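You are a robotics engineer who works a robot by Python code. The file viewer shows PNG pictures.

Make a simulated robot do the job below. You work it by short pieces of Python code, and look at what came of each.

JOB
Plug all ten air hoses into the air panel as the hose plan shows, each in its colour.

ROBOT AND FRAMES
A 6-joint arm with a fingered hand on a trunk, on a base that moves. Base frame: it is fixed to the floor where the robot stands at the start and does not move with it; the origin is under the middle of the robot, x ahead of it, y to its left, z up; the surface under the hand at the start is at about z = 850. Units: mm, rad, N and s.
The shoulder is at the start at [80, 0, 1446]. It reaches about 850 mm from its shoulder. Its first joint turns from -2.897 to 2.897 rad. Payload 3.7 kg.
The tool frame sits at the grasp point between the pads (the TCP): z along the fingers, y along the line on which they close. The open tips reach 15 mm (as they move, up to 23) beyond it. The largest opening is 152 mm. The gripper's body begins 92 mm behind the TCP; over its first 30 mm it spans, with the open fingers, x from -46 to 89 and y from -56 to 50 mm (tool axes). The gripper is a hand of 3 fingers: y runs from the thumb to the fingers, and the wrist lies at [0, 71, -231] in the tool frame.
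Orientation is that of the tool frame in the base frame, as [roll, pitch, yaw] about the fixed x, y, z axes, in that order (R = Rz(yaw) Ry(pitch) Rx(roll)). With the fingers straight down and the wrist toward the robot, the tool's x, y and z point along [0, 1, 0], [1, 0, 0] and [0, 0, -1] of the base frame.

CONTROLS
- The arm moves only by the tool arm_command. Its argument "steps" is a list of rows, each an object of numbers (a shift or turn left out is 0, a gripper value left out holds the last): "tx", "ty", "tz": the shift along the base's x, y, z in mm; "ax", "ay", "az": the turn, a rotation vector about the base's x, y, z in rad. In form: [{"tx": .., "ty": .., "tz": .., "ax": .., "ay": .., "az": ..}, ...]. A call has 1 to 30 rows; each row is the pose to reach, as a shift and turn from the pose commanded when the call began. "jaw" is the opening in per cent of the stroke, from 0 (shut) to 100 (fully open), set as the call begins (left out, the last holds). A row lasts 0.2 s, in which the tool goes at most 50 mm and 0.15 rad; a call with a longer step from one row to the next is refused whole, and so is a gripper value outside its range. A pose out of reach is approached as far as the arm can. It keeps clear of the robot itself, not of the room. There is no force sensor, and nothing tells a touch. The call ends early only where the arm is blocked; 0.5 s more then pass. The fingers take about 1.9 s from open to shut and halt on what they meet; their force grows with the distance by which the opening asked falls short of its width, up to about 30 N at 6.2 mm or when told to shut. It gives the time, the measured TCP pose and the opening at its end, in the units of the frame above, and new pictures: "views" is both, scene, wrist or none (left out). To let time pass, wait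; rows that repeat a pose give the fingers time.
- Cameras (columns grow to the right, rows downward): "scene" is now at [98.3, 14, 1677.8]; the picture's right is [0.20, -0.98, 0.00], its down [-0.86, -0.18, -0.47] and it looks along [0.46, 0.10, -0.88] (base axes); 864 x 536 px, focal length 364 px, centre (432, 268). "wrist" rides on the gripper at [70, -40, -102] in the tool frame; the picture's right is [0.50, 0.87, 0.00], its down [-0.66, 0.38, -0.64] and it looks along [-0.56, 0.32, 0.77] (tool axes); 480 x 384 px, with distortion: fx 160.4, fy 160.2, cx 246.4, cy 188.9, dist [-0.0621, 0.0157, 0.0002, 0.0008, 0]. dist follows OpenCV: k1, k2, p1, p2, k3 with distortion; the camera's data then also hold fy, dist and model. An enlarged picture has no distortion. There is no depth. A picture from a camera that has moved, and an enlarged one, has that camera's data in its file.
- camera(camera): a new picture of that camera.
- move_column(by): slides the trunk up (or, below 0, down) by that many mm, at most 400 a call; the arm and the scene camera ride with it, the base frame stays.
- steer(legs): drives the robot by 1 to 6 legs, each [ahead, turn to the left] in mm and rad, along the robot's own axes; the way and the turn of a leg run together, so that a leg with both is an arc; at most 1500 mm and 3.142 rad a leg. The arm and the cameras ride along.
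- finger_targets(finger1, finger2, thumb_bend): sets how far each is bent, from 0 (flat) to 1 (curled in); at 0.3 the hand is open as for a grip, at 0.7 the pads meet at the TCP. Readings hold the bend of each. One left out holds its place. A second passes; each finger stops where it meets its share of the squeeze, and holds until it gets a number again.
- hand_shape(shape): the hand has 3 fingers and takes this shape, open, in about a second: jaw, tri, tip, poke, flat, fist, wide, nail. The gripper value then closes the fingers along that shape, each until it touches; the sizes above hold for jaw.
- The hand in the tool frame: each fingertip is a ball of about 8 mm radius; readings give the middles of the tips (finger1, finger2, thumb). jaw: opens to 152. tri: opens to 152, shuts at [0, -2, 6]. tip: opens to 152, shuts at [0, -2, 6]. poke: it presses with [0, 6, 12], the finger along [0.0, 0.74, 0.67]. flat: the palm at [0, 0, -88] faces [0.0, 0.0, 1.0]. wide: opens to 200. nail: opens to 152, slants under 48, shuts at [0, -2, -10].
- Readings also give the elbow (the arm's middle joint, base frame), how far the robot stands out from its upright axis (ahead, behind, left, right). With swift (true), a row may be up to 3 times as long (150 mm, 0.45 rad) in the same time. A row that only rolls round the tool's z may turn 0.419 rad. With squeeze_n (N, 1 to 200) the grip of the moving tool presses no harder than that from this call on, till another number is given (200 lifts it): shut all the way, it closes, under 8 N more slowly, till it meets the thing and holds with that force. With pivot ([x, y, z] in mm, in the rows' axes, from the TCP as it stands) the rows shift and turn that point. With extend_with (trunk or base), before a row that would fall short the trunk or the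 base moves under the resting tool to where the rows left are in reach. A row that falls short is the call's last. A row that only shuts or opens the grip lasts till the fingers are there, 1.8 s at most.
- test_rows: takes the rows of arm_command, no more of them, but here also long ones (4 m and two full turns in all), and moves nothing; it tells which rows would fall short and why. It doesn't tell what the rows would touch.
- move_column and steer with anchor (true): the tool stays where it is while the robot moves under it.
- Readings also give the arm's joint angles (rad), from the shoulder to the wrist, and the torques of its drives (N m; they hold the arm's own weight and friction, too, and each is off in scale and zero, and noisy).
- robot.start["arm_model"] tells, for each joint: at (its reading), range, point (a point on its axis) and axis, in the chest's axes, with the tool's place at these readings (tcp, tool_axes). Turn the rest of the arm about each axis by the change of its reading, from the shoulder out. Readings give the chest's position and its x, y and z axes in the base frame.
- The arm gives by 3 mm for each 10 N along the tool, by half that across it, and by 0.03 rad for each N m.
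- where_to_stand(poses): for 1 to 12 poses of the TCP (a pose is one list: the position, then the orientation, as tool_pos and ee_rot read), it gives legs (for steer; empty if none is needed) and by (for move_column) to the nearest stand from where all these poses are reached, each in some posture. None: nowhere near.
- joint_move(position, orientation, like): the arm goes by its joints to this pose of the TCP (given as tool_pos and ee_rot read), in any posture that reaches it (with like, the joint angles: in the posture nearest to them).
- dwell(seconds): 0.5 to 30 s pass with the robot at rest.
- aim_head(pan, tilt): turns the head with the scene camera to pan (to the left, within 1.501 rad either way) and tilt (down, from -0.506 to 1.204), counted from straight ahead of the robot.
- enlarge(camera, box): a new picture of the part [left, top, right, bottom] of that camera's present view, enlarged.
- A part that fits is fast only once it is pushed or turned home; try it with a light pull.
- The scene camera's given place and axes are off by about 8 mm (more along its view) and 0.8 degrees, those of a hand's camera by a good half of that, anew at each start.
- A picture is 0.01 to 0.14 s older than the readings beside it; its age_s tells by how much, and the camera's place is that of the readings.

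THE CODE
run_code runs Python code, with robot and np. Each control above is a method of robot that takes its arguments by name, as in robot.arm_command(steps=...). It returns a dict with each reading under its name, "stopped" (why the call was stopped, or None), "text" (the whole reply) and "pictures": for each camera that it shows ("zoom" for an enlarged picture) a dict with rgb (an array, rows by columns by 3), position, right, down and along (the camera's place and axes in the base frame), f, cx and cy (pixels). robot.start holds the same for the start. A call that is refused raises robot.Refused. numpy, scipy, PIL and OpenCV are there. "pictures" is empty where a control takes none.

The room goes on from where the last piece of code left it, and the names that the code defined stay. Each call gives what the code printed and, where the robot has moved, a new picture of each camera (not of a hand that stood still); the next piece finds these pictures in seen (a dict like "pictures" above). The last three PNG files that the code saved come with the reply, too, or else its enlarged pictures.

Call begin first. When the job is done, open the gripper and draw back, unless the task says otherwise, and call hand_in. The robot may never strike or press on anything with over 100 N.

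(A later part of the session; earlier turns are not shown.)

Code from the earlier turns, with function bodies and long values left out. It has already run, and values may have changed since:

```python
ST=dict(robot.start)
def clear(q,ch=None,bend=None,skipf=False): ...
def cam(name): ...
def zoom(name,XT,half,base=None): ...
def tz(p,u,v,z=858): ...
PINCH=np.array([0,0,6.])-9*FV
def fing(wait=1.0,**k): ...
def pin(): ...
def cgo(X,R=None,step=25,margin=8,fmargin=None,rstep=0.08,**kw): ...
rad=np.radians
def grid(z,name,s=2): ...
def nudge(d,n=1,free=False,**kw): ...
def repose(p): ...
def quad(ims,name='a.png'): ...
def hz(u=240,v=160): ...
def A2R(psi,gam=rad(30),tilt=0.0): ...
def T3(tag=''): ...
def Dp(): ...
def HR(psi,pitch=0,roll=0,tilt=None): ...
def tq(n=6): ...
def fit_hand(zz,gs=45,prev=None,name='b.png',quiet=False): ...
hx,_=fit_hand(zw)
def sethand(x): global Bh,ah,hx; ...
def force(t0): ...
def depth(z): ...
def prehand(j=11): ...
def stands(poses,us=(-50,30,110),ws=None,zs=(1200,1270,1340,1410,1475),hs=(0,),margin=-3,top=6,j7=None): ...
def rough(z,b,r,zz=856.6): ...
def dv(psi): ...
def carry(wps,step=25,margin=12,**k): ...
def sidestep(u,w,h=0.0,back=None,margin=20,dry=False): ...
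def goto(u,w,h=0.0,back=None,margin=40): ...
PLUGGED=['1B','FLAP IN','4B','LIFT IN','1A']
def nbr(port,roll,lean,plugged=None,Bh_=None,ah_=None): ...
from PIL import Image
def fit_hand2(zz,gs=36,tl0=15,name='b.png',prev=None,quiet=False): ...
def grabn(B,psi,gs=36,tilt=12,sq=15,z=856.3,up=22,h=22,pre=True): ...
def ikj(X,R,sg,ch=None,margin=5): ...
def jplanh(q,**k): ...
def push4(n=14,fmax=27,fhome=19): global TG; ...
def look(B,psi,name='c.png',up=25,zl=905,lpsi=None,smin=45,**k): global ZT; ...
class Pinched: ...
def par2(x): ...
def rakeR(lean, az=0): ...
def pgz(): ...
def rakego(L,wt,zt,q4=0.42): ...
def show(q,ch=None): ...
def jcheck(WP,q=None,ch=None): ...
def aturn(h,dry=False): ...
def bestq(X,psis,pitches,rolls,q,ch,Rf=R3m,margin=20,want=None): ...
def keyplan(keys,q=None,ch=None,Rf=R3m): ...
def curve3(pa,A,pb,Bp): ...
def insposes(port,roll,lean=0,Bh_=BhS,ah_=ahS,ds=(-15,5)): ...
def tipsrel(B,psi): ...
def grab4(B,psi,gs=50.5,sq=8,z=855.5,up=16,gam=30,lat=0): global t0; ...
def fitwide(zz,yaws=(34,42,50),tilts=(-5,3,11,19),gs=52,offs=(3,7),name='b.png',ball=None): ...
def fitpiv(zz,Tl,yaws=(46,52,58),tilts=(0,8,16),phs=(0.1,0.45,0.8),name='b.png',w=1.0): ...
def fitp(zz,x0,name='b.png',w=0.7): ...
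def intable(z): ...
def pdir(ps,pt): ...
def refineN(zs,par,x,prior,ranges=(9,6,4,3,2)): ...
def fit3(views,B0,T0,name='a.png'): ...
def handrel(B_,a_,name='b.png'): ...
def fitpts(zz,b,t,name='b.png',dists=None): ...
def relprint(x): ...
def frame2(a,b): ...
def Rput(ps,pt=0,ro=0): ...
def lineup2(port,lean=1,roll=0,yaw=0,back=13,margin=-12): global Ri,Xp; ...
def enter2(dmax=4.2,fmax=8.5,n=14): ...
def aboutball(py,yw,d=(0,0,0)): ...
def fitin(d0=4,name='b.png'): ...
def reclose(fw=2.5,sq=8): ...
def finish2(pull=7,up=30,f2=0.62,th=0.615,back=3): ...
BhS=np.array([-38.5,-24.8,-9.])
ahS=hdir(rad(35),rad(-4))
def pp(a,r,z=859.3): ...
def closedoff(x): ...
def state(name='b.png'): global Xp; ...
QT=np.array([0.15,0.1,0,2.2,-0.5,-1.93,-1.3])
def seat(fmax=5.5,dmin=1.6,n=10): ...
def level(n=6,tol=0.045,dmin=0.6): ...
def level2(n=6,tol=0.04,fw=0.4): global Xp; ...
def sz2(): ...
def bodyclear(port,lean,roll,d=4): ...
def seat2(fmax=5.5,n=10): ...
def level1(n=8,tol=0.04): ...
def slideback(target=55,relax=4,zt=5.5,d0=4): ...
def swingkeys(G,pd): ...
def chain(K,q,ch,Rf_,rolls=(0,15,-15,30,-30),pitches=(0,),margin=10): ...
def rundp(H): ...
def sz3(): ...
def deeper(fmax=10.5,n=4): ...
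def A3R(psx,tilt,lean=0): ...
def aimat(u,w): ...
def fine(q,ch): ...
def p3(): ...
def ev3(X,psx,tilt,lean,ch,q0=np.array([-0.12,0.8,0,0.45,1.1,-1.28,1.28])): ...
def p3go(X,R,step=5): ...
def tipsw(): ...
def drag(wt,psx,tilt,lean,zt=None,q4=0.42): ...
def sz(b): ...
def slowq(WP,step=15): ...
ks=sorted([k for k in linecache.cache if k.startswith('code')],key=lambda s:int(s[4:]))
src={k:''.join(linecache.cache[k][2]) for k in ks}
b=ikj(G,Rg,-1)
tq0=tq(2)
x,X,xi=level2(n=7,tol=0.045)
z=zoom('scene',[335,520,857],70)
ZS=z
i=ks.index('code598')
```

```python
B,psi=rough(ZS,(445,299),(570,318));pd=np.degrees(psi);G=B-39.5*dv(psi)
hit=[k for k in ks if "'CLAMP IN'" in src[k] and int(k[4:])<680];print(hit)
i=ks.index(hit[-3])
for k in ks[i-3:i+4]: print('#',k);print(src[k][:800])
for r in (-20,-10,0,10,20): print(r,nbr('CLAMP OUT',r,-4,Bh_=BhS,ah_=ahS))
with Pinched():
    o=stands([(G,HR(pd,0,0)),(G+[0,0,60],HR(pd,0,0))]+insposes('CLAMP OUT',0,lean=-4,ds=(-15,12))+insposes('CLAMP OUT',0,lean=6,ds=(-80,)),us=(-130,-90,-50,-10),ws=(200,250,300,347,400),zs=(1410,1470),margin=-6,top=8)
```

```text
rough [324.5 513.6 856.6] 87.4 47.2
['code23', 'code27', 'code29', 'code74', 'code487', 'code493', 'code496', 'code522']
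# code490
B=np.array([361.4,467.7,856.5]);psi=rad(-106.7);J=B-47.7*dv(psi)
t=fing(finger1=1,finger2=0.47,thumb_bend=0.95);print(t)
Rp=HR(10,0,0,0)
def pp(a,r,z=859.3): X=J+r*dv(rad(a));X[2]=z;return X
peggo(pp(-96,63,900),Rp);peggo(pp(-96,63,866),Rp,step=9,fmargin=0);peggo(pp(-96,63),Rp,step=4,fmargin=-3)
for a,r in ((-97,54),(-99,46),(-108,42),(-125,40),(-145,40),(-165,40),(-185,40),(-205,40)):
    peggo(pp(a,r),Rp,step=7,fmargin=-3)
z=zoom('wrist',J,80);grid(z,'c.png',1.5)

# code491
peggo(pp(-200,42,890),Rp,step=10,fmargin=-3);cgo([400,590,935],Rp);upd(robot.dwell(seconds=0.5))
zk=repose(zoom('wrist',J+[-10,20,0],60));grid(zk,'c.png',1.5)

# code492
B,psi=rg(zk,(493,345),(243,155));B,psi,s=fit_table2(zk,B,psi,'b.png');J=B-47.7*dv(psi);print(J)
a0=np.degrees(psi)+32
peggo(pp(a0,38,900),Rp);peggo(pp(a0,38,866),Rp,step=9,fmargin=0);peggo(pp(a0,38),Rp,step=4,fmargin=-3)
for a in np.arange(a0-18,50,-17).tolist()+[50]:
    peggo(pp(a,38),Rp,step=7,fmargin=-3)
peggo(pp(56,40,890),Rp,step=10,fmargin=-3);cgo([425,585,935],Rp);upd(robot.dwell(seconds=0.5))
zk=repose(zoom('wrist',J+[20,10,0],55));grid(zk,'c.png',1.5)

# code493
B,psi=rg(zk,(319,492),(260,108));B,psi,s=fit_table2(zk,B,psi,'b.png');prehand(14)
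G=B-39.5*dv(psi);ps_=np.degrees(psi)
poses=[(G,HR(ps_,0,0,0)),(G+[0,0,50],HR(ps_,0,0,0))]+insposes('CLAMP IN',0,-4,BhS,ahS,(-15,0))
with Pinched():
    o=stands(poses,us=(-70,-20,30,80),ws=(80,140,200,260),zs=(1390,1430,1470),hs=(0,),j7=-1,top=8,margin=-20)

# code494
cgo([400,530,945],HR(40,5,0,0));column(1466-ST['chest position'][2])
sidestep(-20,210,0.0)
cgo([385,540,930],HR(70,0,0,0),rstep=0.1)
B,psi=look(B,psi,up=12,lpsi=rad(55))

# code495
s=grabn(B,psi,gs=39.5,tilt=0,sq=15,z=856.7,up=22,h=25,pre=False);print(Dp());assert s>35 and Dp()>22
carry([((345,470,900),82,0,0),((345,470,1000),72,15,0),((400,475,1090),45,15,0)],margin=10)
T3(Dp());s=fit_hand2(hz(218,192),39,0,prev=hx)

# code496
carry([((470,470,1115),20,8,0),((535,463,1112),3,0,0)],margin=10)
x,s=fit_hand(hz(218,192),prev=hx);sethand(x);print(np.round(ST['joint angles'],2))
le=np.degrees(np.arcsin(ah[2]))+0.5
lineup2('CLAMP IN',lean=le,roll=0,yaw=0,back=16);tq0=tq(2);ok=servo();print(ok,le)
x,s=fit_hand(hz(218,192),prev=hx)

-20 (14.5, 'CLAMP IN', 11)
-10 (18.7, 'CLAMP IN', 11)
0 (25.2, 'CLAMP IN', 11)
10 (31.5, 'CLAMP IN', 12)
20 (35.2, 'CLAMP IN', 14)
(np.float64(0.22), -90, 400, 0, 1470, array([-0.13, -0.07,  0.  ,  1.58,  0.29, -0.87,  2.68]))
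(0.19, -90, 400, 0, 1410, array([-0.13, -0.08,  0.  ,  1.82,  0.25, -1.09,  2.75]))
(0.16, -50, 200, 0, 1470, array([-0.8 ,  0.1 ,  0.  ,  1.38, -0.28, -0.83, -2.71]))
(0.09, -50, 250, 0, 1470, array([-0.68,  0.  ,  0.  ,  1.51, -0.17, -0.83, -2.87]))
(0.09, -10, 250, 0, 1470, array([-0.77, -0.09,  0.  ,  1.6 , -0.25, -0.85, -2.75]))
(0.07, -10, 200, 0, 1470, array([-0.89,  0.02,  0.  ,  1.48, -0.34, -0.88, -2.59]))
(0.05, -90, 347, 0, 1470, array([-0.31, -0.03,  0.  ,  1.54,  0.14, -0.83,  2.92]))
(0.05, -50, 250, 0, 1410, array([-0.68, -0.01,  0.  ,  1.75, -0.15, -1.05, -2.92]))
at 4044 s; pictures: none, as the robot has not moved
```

```python
HB=[([400,-60,850],[619,490,1130]),([300,150,850],[400,680,900]),([340,150,850],[420,400,990])]
cgo(pin()[0]+[-60,0,70],HR(0,20,0),margin=0,fmargin=-5)
jplanh(QT);goto(-48,198,0);prehand(14)
b=ikj(G+[0,0,80],HR(pd-15,0,0),-1);print(b,b and clear(b[1]))
```

```text
Traceback (most recent call last):
  File "code697", line 3, in <module>
    jplanh(QT);goto(-48,198,0);prehand(14)
               ~~~~^^^^^^^^^^^
  File "code181", line 17, in goto
    legs=steplegs(u,w,h,back);drivecheck(legs,margin);r=drive(legs);print('rob',rob().round(2));assert not r['stopped']
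                              ~~~~~~~~~~^^^^^^^^^^^^^
  File "code181", line 8, in drivecheck
    assert worst[0]>margin,worst
           ^^^^^^^^^^^^^^^
AssertionError: (-4.3, 'sign', 27, -48, 198)
at 4049 s; pictures: scene, wrist
```

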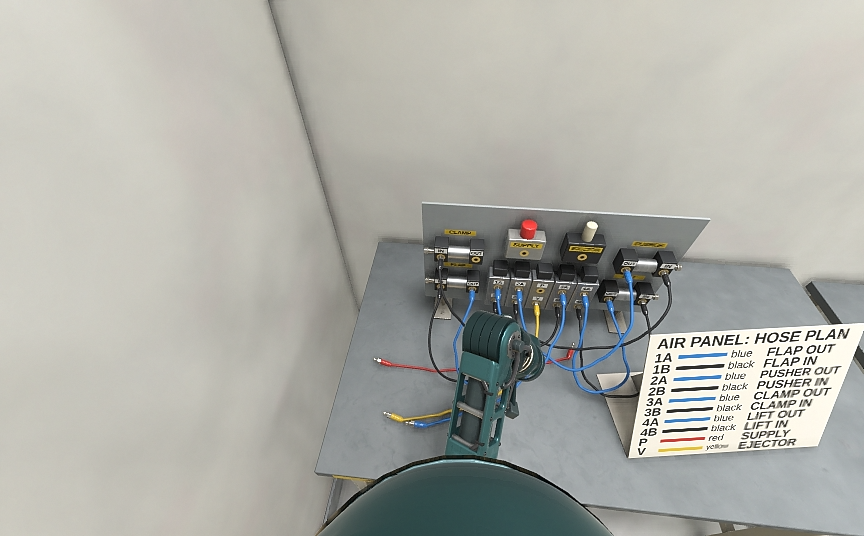

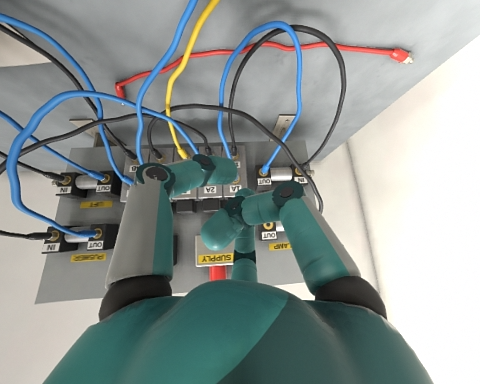

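```python
print(pin()[0].round(),np.round(ST['joint angles'],2))
cgo([330,470,1020],HR(20,8,0),step=25,rstep=0.1);print(np.round(ST['joint angles'],2))
sidestep(-48,198,0,dry=True);sidestep(-48,198,0);print(np.round(ST['joint angles'],2))
```

```text
[ 421.  319. 1080.] [ 0.15  0.1   0.    2.2  -0.5  -1.93 -1.3 ]
[-0.42 -0.12  0.    2.24 -0.64 -1.63 -2.16]
Traceback (most recent call last):
  File "code698", line 3, in <module>
    sidestep(-48,198,0,dry=True);sidestep(-48,198,0);print(np.round(ST['joint angles'],2))
    ~~~~~~~~^^^^^^^^^^^^^^^^^^^^
  File "code181", line 12, in sidestep
    baseok(uu,ww,hh);ch=chat(uu,ww,hh,z);q=track([(p,R)],q,ch)[0];m=min(m,qscore(q,ch,margin));assert m>0.03,('arm',uu,ww,hh,q.round(2),clear(q,ch),selfok(q))
                                                                                                      ^^^^^^
AssertionError: ('arm', np.float64(-48.19115525609738), np.float64(400.0985160620853), np.float64(-1.4026662146732214), array([-1.99,  0.15,  0.  ,  1.93, -0.7 , -1.67, -2.03]), (145.8, 'table', 27), np.False_)
at 4053 s; pictures: scene, wrist
```

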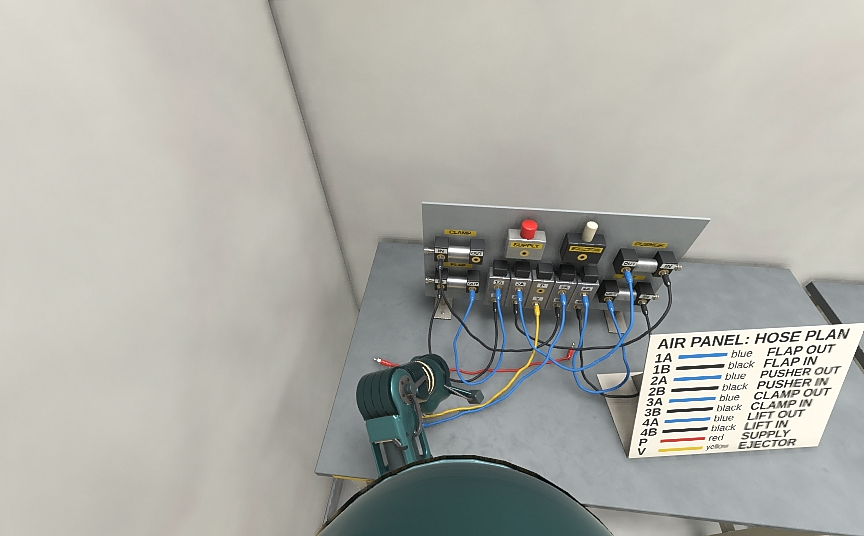

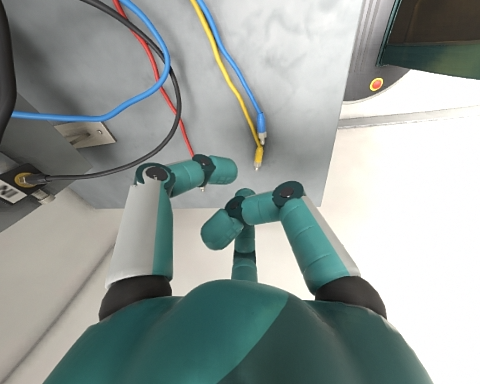

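```python
sidestep(-48,198,0,back=True,dry=True);sidestep(-48,198,0,back=True);print(np.round(ST['joint angles'],2))
```

```text
[[   0.      1.55]
 [-202.1     0.  ]
 [   0.     -1.57]] 0.13423477015324536
rob [-49.68 196.05   0.08] hand [ 316.  488. 1018.] None
[-0.94  0.24  0.    1.79 -0.83 -1.88 -1.75]
at 4083 s; pictures: scene, wrist
```

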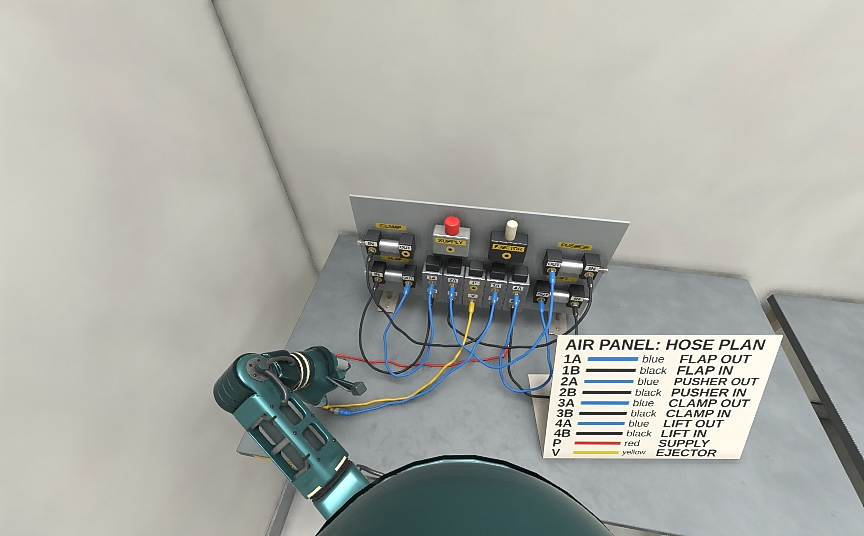

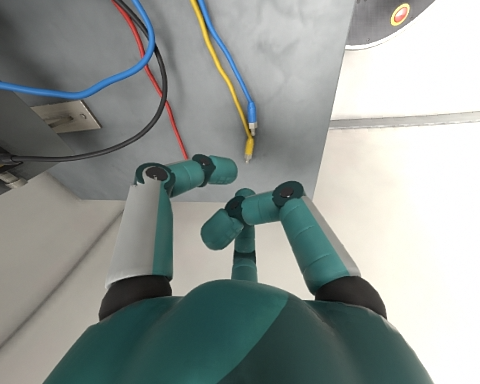

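```python
prehand(14);cgo([335,490,950],HR(70,0,0,0),rstep=0.1)
B,psi=look(B,psi,up=15);print(np.round(ST['joint angles'],2))
zk=repose(zoom('wrist',B-45*dv(psi),60));grid(zk,'b.png',1.5)
```

```text
32.8 4086.3 27.6 [1.0, 0.71, 0.56] [[-17.8, -9.8, -47.4], [-16.6, 9.1, -9.6], [0.2, -19.0, -10.6]]
table fit [322.5 512.6 856.9] psi 88.3 pitch 2.4 score 81
[-0.84  0.11  0.    1.57 -0.33 -1.05 -2.62]
at 4090 s; pictures: scene, wrist, c.png, b.png
```

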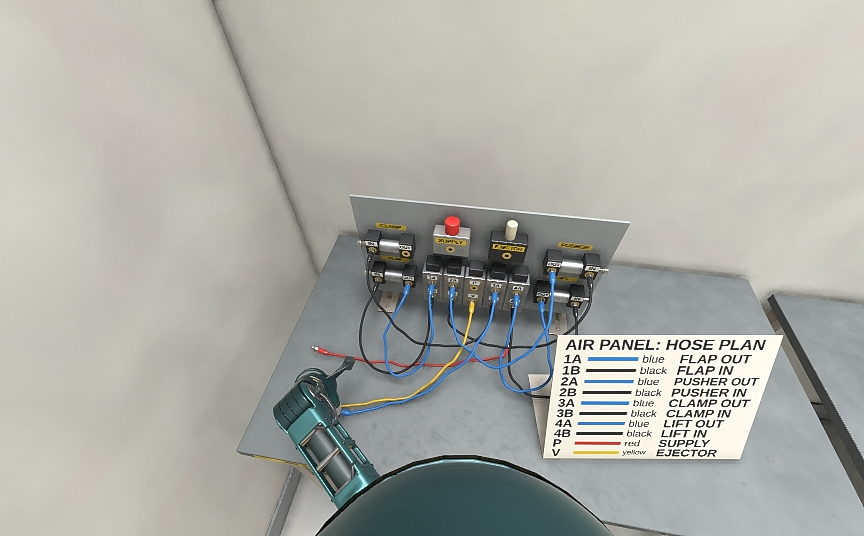

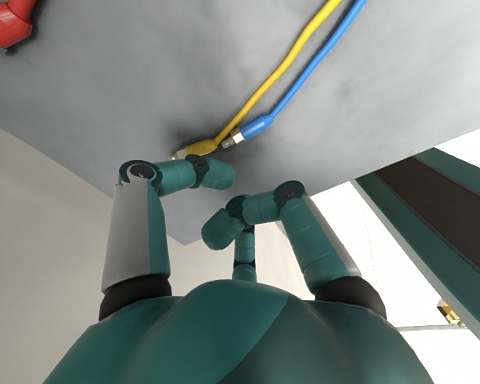

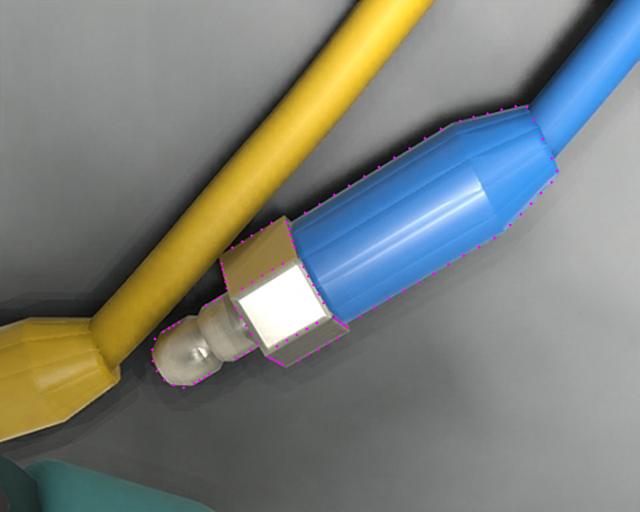

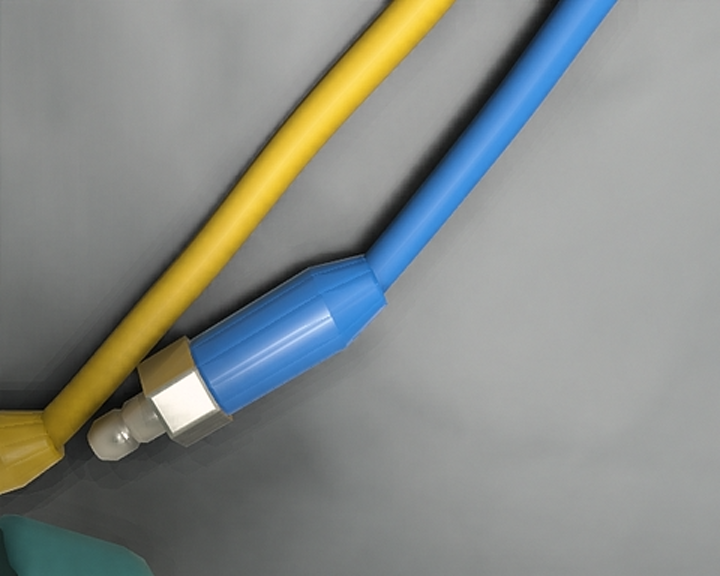

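```python
Y=tz(zk,320/1.5,110/1.5,853.2);Bq=tz(zk,440/1.5,192/1.5,853.2);M=(Y+Bq)/2;print(Y.round(1),Bq.round(1),np.linalg.norm(Y-Bq).round(1))
Rg=A2R(psi,rad(30),0);t=np.array(ST['fingertips']);f2=t[1];th_=t[2]
def tipgo(X,step=5,fm=-8): cgo(np.array(X,float)+Rg@(PINCH-f2),Rg,step=step,fmargin=fm)
n_=np.array([np.sin(psi),-np.cos(psi),0])
tipgo([M[0],M[1],885],15,0);tipgo([M[0],M[1],868]);ims=[hz(235,175)['rgb']];t0=tq(1)
tipgo([M[0],M[1],859],3);ims.append(hz(235,175)['rgb']);print(tipsw().round(1),force(t0).round(0))
quad(ims)
```

```text
[344.1 461.5 853.2] [326.2 451.8 853.2] 20.3
[[351.2 466.8 897.5]
 [336.7 455.6 861.1]
 [367.9 455.4 860.6]] [ 2.  2. -5.]
at 4095 s; pictures: scene, wrist, a.png
```

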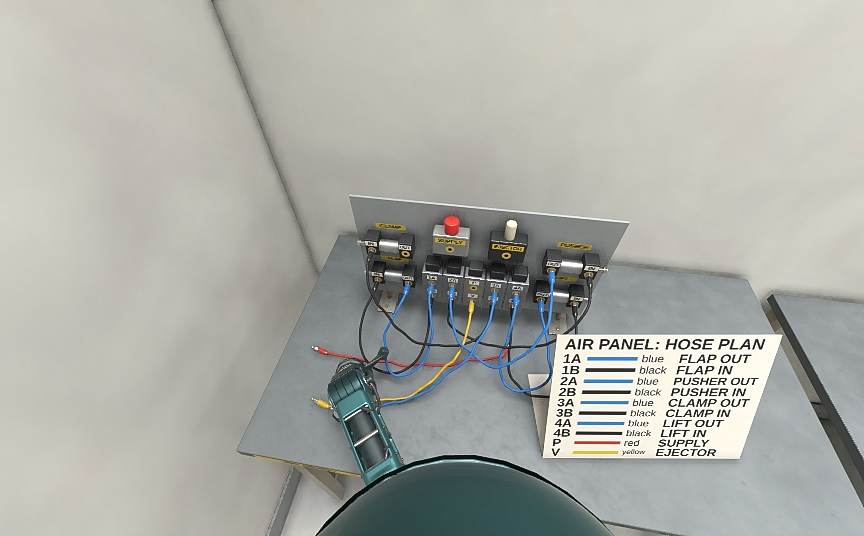

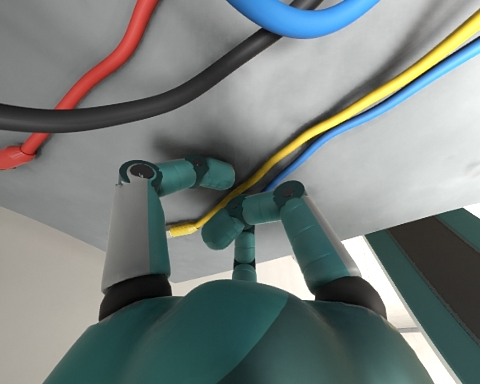

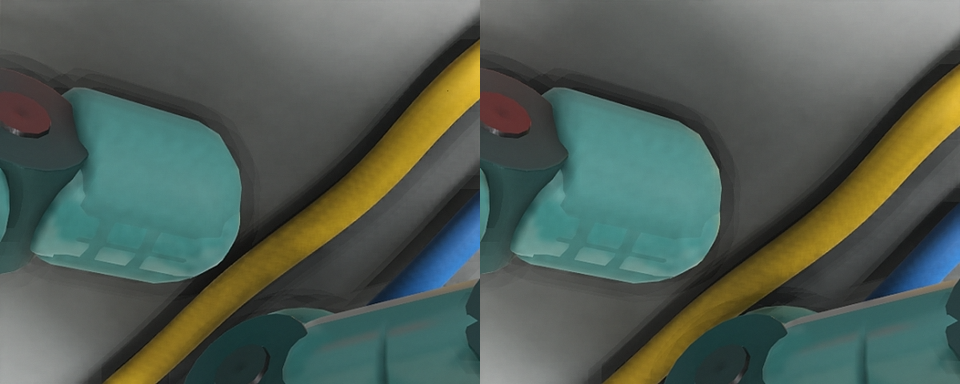

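```python
tipgo([M[0]+5,M[1]+3,859.3],3);tipgo([M[0]+16,M[1]+12,859.3],4);tipgo([M[0]+24,M[1]+22,859.3],4);print(tipsw().round(1),force(t0).round(0))
tipgo([M[0]+21,M[1]+22,885],8)
B,psi=look(B,psi,up=5)
zk=repose(zoom('wrist',B-35*dv(psi),65));grid(zk,'b.png',1.5)
```

```text
[[375.2 488.9 897.2]
 [360.  477.  860.9]
 [391.8 477.5 860.4]] [ 2.  3. -4.]
table fit [332.2 510.5 856.5] psi 91.3 pitch 5.1 score 25
wide (array([330.276, 531.234, 856.717]), np.float64(1.6275362747310103), 68.49790719864579)
table fit [330.6 531.9 857. ] psi 93.8 pitch 1.5 score 73
at 4103 s; pictures: scene, wrist, c.png, b.png
```

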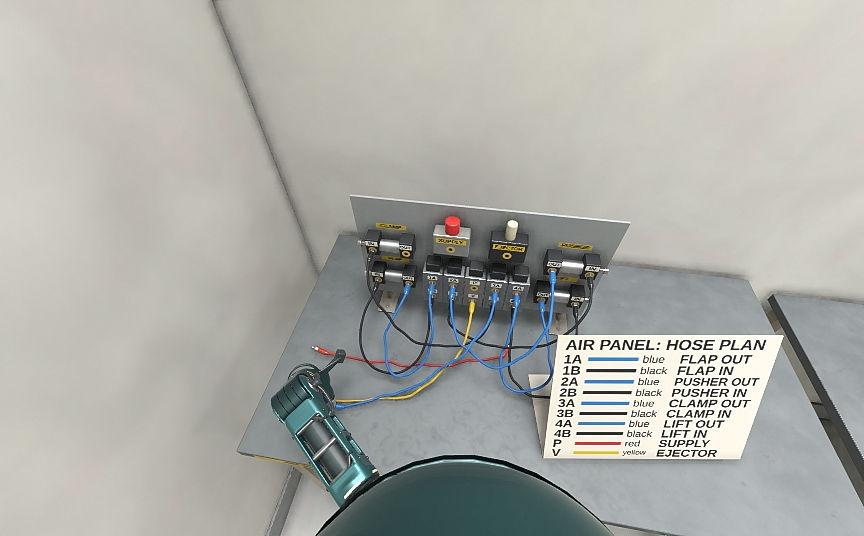

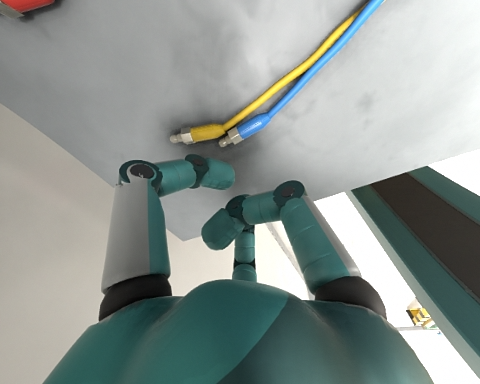

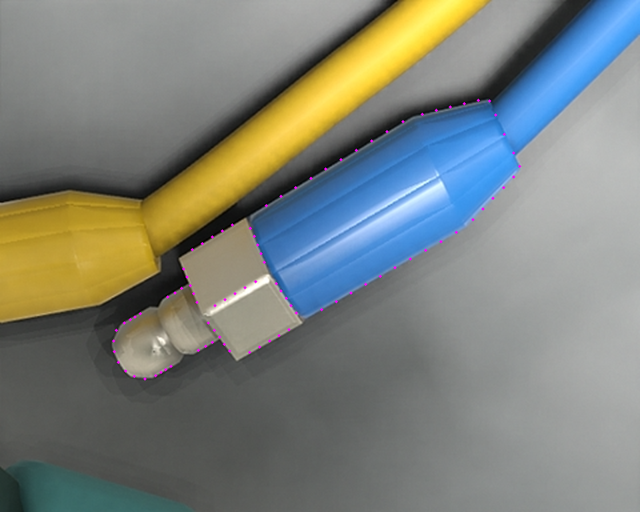

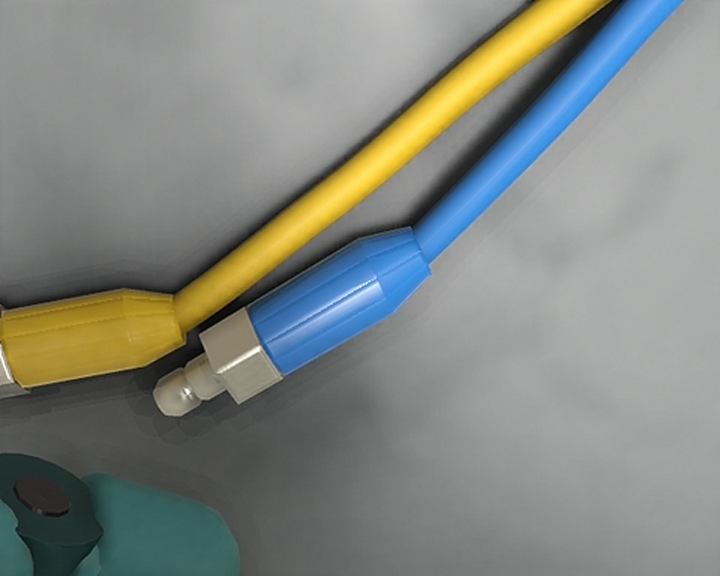

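```python
Bb,psb=B.copy(),psi
zy=repose(zoom('wrist',np.array([340,560,857.]),45));grid(zy,'b.png',1.5)
Ty=tz(zk,180/1.5,315/1.5,856.6);Hy=tz(zk,5/1.5,350/1.5,856.6);psy=np.arctan2(*(Hy-Ty)[1::-1]);By=Ty+47.7*dv(psy);print(Ty.round(1),By.round(1),np.degrees(psy))
By,psy,s=fit_table2(zy,By,psy,'c.png')
```

```text
[342.1 524.1 856.6] [354.6 570.1 856.6] 74.81094519207497
table fit [354.8 570.8 856.9] psi 73.3 pitch 2.3 score 82
at 4103 s; pictures: b.png, c.png
```

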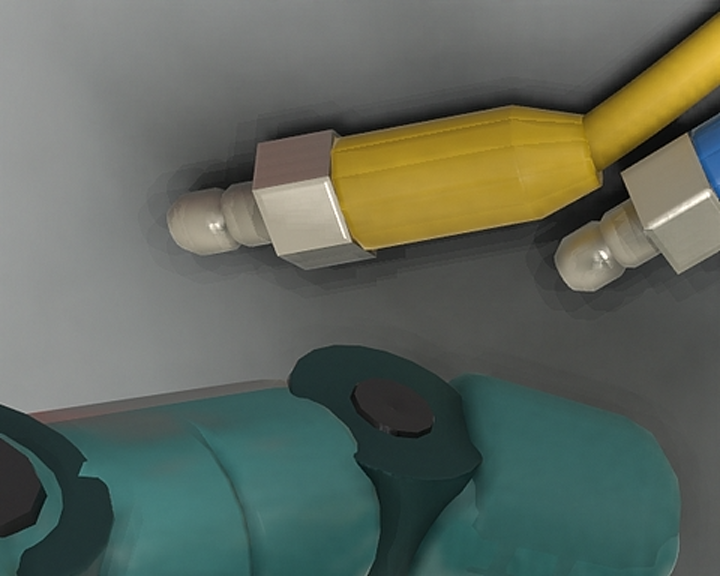

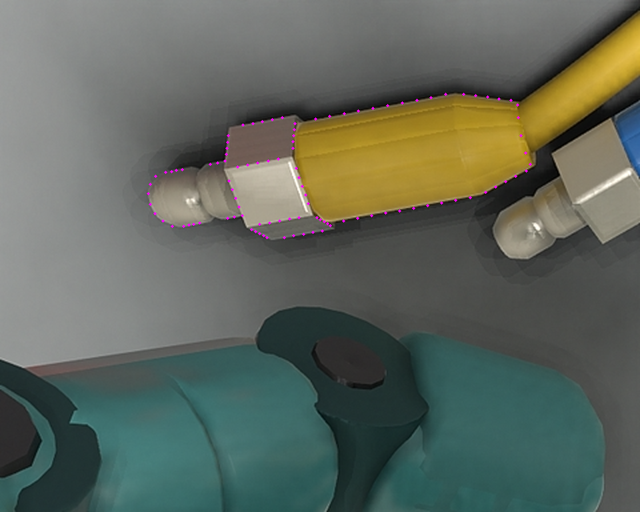

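```python
s=grabn(By,psy,gs=24.5,tilt=0,sq=10,z=856.8,up=9,h=25,pre=False)
nudge([55,-6,0],8);ims=[cam('wrist')['rgb']]
X,R=pin();nudge([0,0,858-X[2]],2);fing(finger2=0.62,thumb_bend=0.58,wait=0.5);ims.append(hz(218,192)['rgb']);nudge([0,0,30],3);prehand(14);ims.append(cam('wrist')['rgb']);quad(ims,'c.png')
```

```text
dz [1.  1.1 1.3]
24.9 4108.5 6.5 [0.83, 0.72, 0.59] [[-5.0, -3.1, -20.1], [-13.4, 7.2, -10.0], [-0.3, -13.9, -8.6]]
24.8 4109.5 1.0 [0.84, 0.72, 0.59] [[-7.1, -4.5, -21.5], [-12.4, 8.0, -10.2], [-0.3, -13.6, -9.9]]
24.7 4113.1 26.8 [1.0, 0.72, 0.6] [[-19.4, -11.4, -46.1], [-12.4, 8.0, -10.2], [0.2, -13.2, -10.4]]
hand fit [-26.7 -15.7  -6.4] yaw 32.0 tilt -3.3 gs 24.2 off [-0.2 -0.3  5.3] score 36
32.4 4122.3 27.3 [1.0, 0.71, 0.56] [[-18.0, -10.8, -47.3], [-15.4, 9.4, -10.0], [0.1, -19.0, -9.7]]
at 4122 s; pictures: scene, wrist, a.png, b.png, c.png
```

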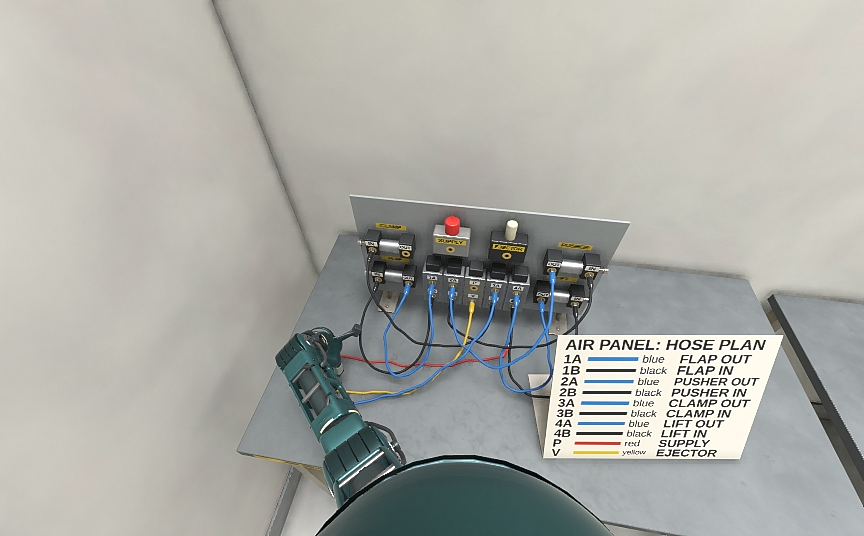

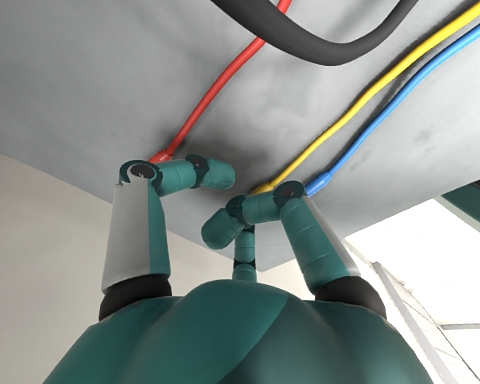

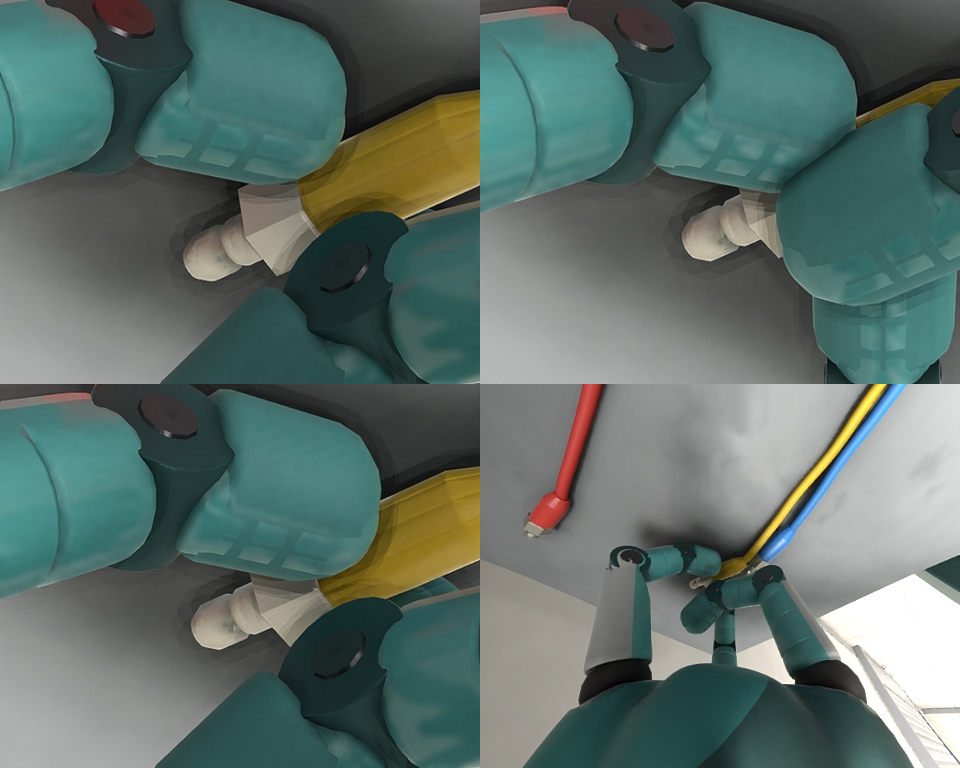

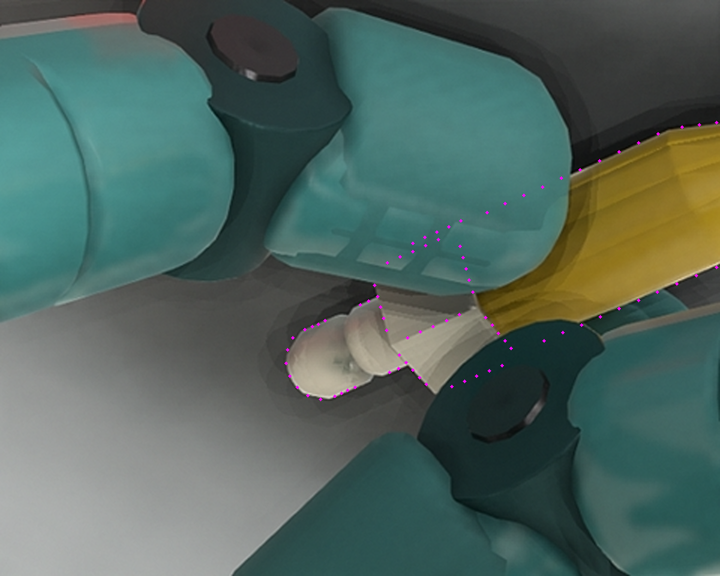

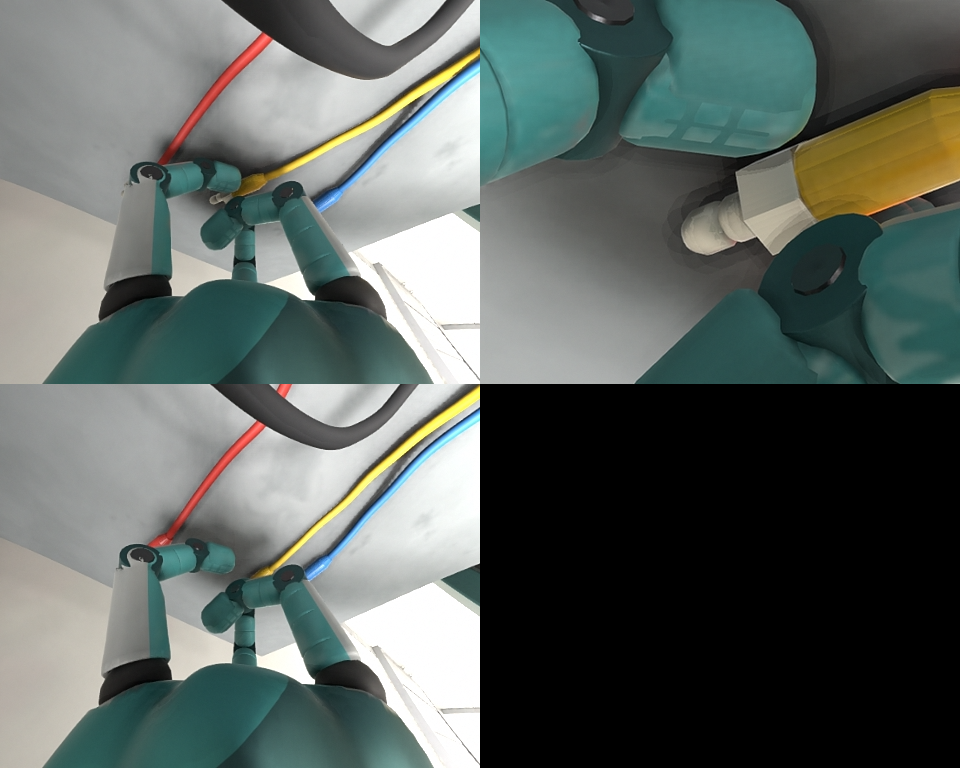

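```python
nudge([-20,0,15],2)
B,psi=look(Bb,psb,up=8)
zk=repose(zoom('wrist',B-35*dv(psi),65));grid(zk,'b.png',1.2)
```

```text
table fit [331.9 530.7 856.9] psi 96.0 pitch 2.0 score 88
at 4125 s; pictures: scene, wrist, c.png, b.png
```

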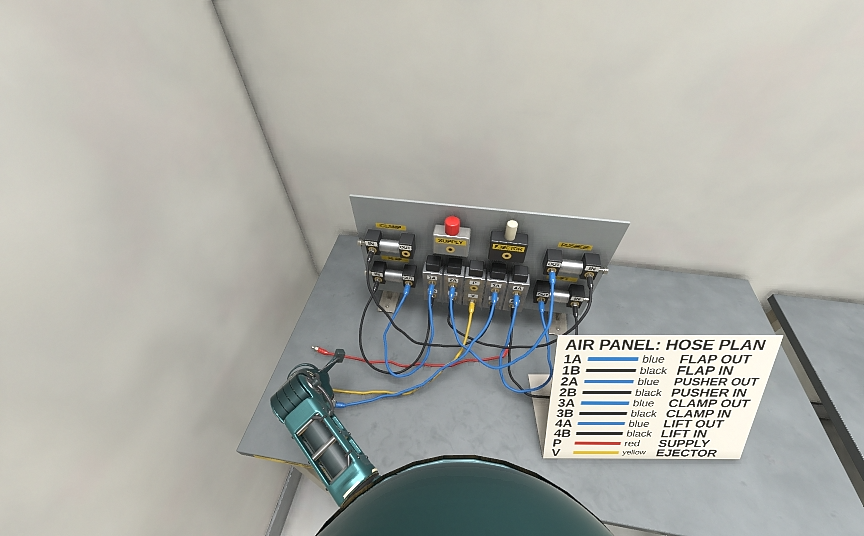

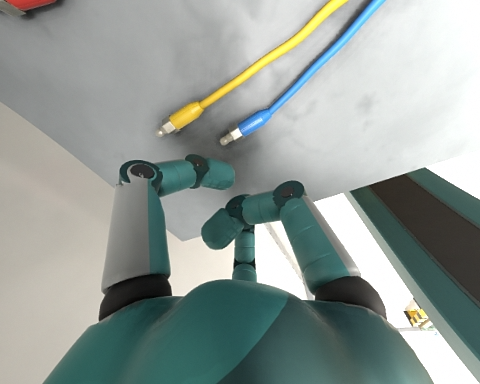

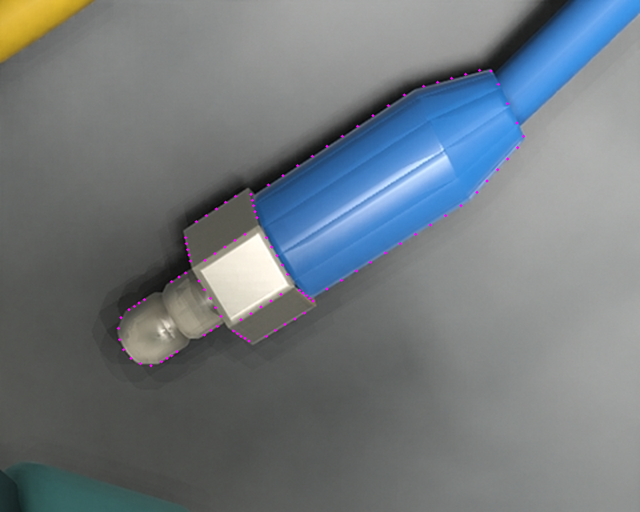

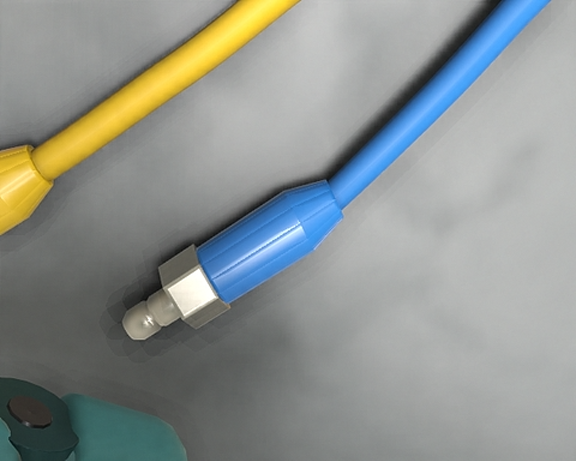

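```python
s=grabn(B,psi,gs=39.5,tilt=0,sq=15,z=856.6,up=22,h=25,pre=False);print(Dp());assert s>35 and Dp()>22
carry([((333,485,905),88,0,0),((335,465,1000),74,15,0),((390,440,1095),45,15,0)],margin=10)
T3(Dp());s=fit_hand2(hz(218,192),39,0,prev=hx)
```

```text
dz [ 0.9 -0.1  0.9]
25.3 4128.9 3.6 [0.85, 0.72, 0.6] [[-7.3, -5.3, -20.7], [-13.8, 7.8, -9.9], [0.2, -13.3, -8.9]]
22.6 4129.9 2.4 [0.86, 0.72, 0.6] [[-12.0, -7.3, -22.3], [-12.1, 7.2, -9.7], [0.0, -11.9, -9.9]]
23.4 4132.6 24.8 [0.99, 0.72, 0.92] [[-18.8, -10.7, -45.4], [-13.7, 8.2, -9.5], [0.3, -10.5, -10.0]]
hand fit [-37.1 -23.6  -8.1] yaw 35.0 tilt -2.9 gs 37.7 off [ 0.4 -0.9  3.5] score 51
23.4
[([333.0, 485.0, 905.0], 88, 0, 0, 0.22), ([335.0, 465.0, 1000.0], 74, 15, 0, 0.31), ([390.0, 440.0, 1095.0], 45, 15, 0, 0.38)] [-0.63  0.21  0.    2.12 -0.54 -1.63 -2.32]
23.4 4135.9 24.9 [0.99, 0.72, 0.92] [[-19.3, -10.9, -46.6], [-13.7, 8.2, -9.5], [0.3, -10.5, -10.0]]
hand fit [-37.4 -23.6  -7.7] yaw 35.1 tilt -2.4 gs 37.9 off [ 0.3 -0.7  3.7] score 52
at 4136 s; pictures: scene, wrist, a.png, b.png
```

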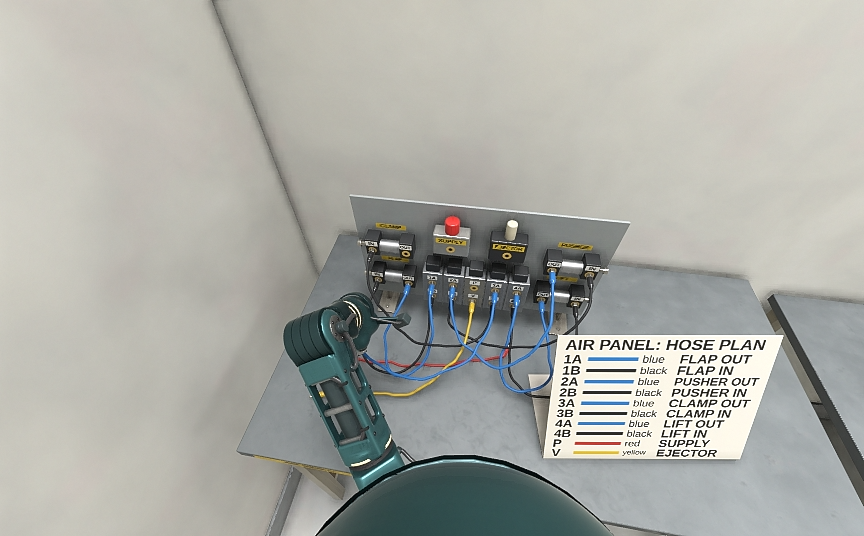

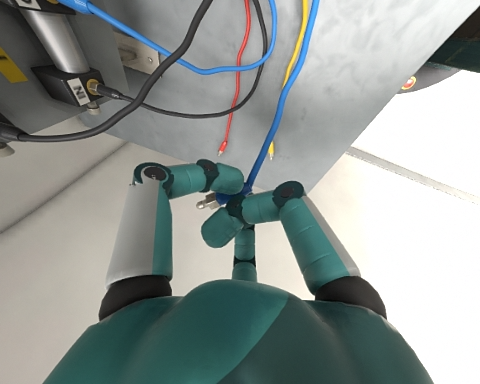

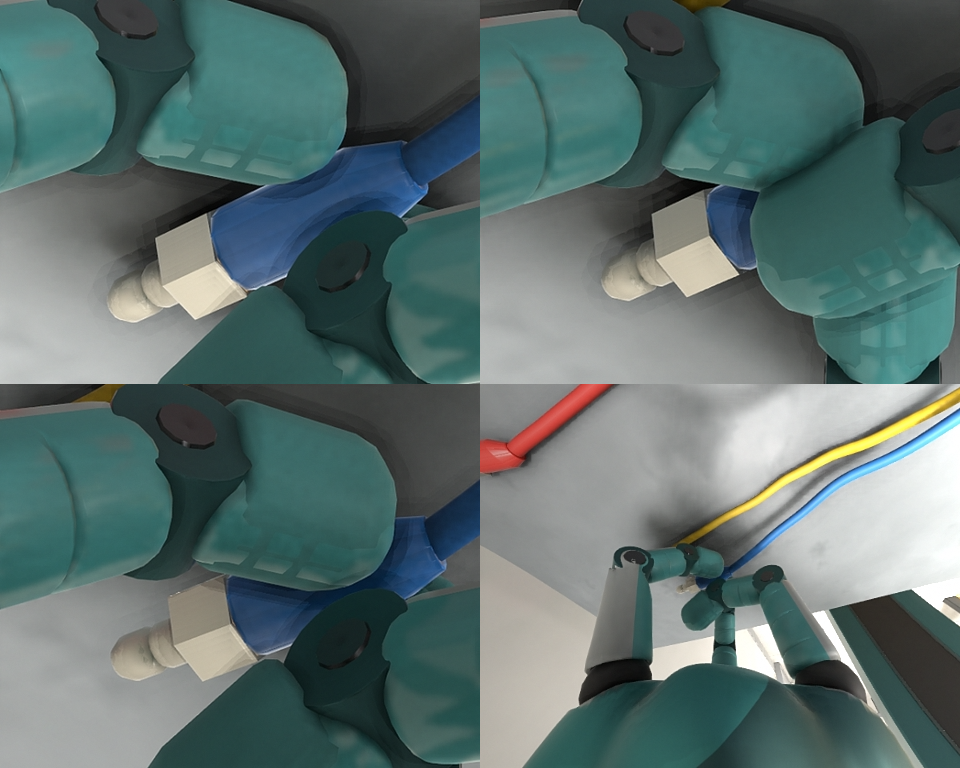

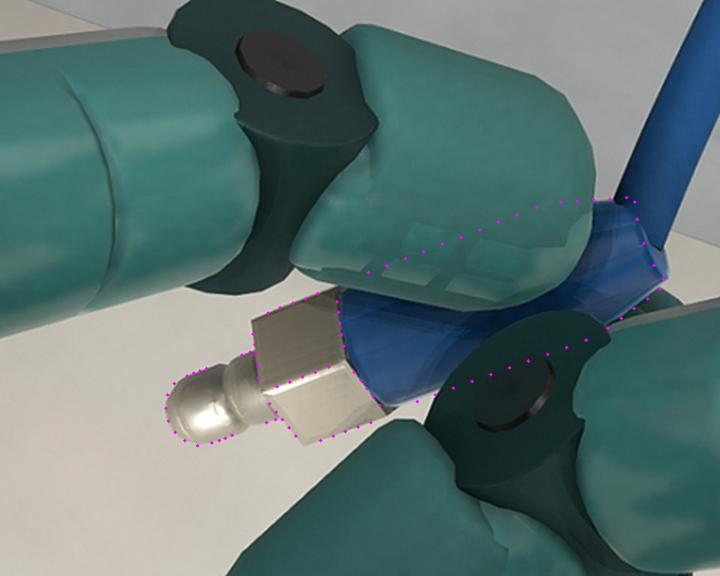

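```python
carry([((460,405,1120),20,8,0),((530,383,1115),3,2,0)],margin=10)
x,s=fit_hand(hz(218,192),prev=hx);sethand(x);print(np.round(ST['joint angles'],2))
for ln in (-8,-5,-2,2): print(ln,bodyclear('CLAMP OUT',ln,0),nbr('CLAMP OUT',0,ln))
Image.fromarray(hz(250,185)['rgb']).save('a.png')
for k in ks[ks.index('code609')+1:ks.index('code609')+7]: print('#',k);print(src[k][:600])
```

```text
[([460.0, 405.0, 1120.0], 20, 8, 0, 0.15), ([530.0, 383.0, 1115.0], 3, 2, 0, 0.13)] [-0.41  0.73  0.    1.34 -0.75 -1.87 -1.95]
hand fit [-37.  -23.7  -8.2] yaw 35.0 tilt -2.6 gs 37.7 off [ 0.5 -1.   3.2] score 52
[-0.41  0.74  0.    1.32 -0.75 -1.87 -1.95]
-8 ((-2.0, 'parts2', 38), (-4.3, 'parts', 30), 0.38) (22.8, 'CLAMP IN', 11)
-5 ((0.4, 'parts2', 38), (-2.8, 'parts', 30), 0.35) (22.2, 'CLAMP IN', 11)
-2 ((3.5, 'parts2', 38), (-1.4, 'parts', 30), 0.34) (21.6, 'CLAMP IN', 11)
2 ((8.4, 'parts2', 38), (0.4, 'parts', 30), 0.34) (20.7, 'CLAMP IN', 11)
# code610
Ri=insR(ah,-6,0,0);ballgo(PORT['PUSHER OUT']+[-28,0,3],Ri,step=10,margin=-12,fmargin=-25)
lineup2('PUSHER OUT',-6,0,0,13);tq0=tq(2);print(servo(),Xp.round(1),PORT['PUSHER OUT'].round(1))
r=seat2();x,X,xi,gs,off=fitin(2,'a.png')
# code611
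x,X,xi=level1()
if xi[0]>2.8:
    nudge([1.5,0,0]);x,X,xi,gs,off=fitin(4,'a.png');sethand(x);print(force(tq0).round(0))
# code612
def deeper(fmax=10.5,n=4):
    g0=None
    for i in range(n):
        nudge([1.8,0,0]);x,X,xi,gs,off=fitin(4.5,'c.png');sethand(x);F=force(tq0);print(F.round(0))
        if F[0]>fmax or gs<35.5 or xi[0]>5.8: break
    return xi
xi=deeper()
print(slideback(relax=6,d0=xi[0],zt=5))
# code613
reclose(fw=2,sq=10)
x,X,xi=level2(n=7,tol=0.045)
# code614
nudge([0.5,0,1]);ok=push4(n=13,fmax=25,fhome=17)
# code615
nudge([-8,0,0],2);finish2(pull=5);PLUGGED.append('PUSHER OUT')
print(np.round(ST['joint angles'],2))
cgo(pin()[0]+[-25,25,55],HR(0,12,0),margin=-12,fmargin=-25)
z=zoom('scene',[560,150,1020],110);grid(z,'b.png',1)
at 4138 s; pictures: scene, wrist, b.png, a.png
```

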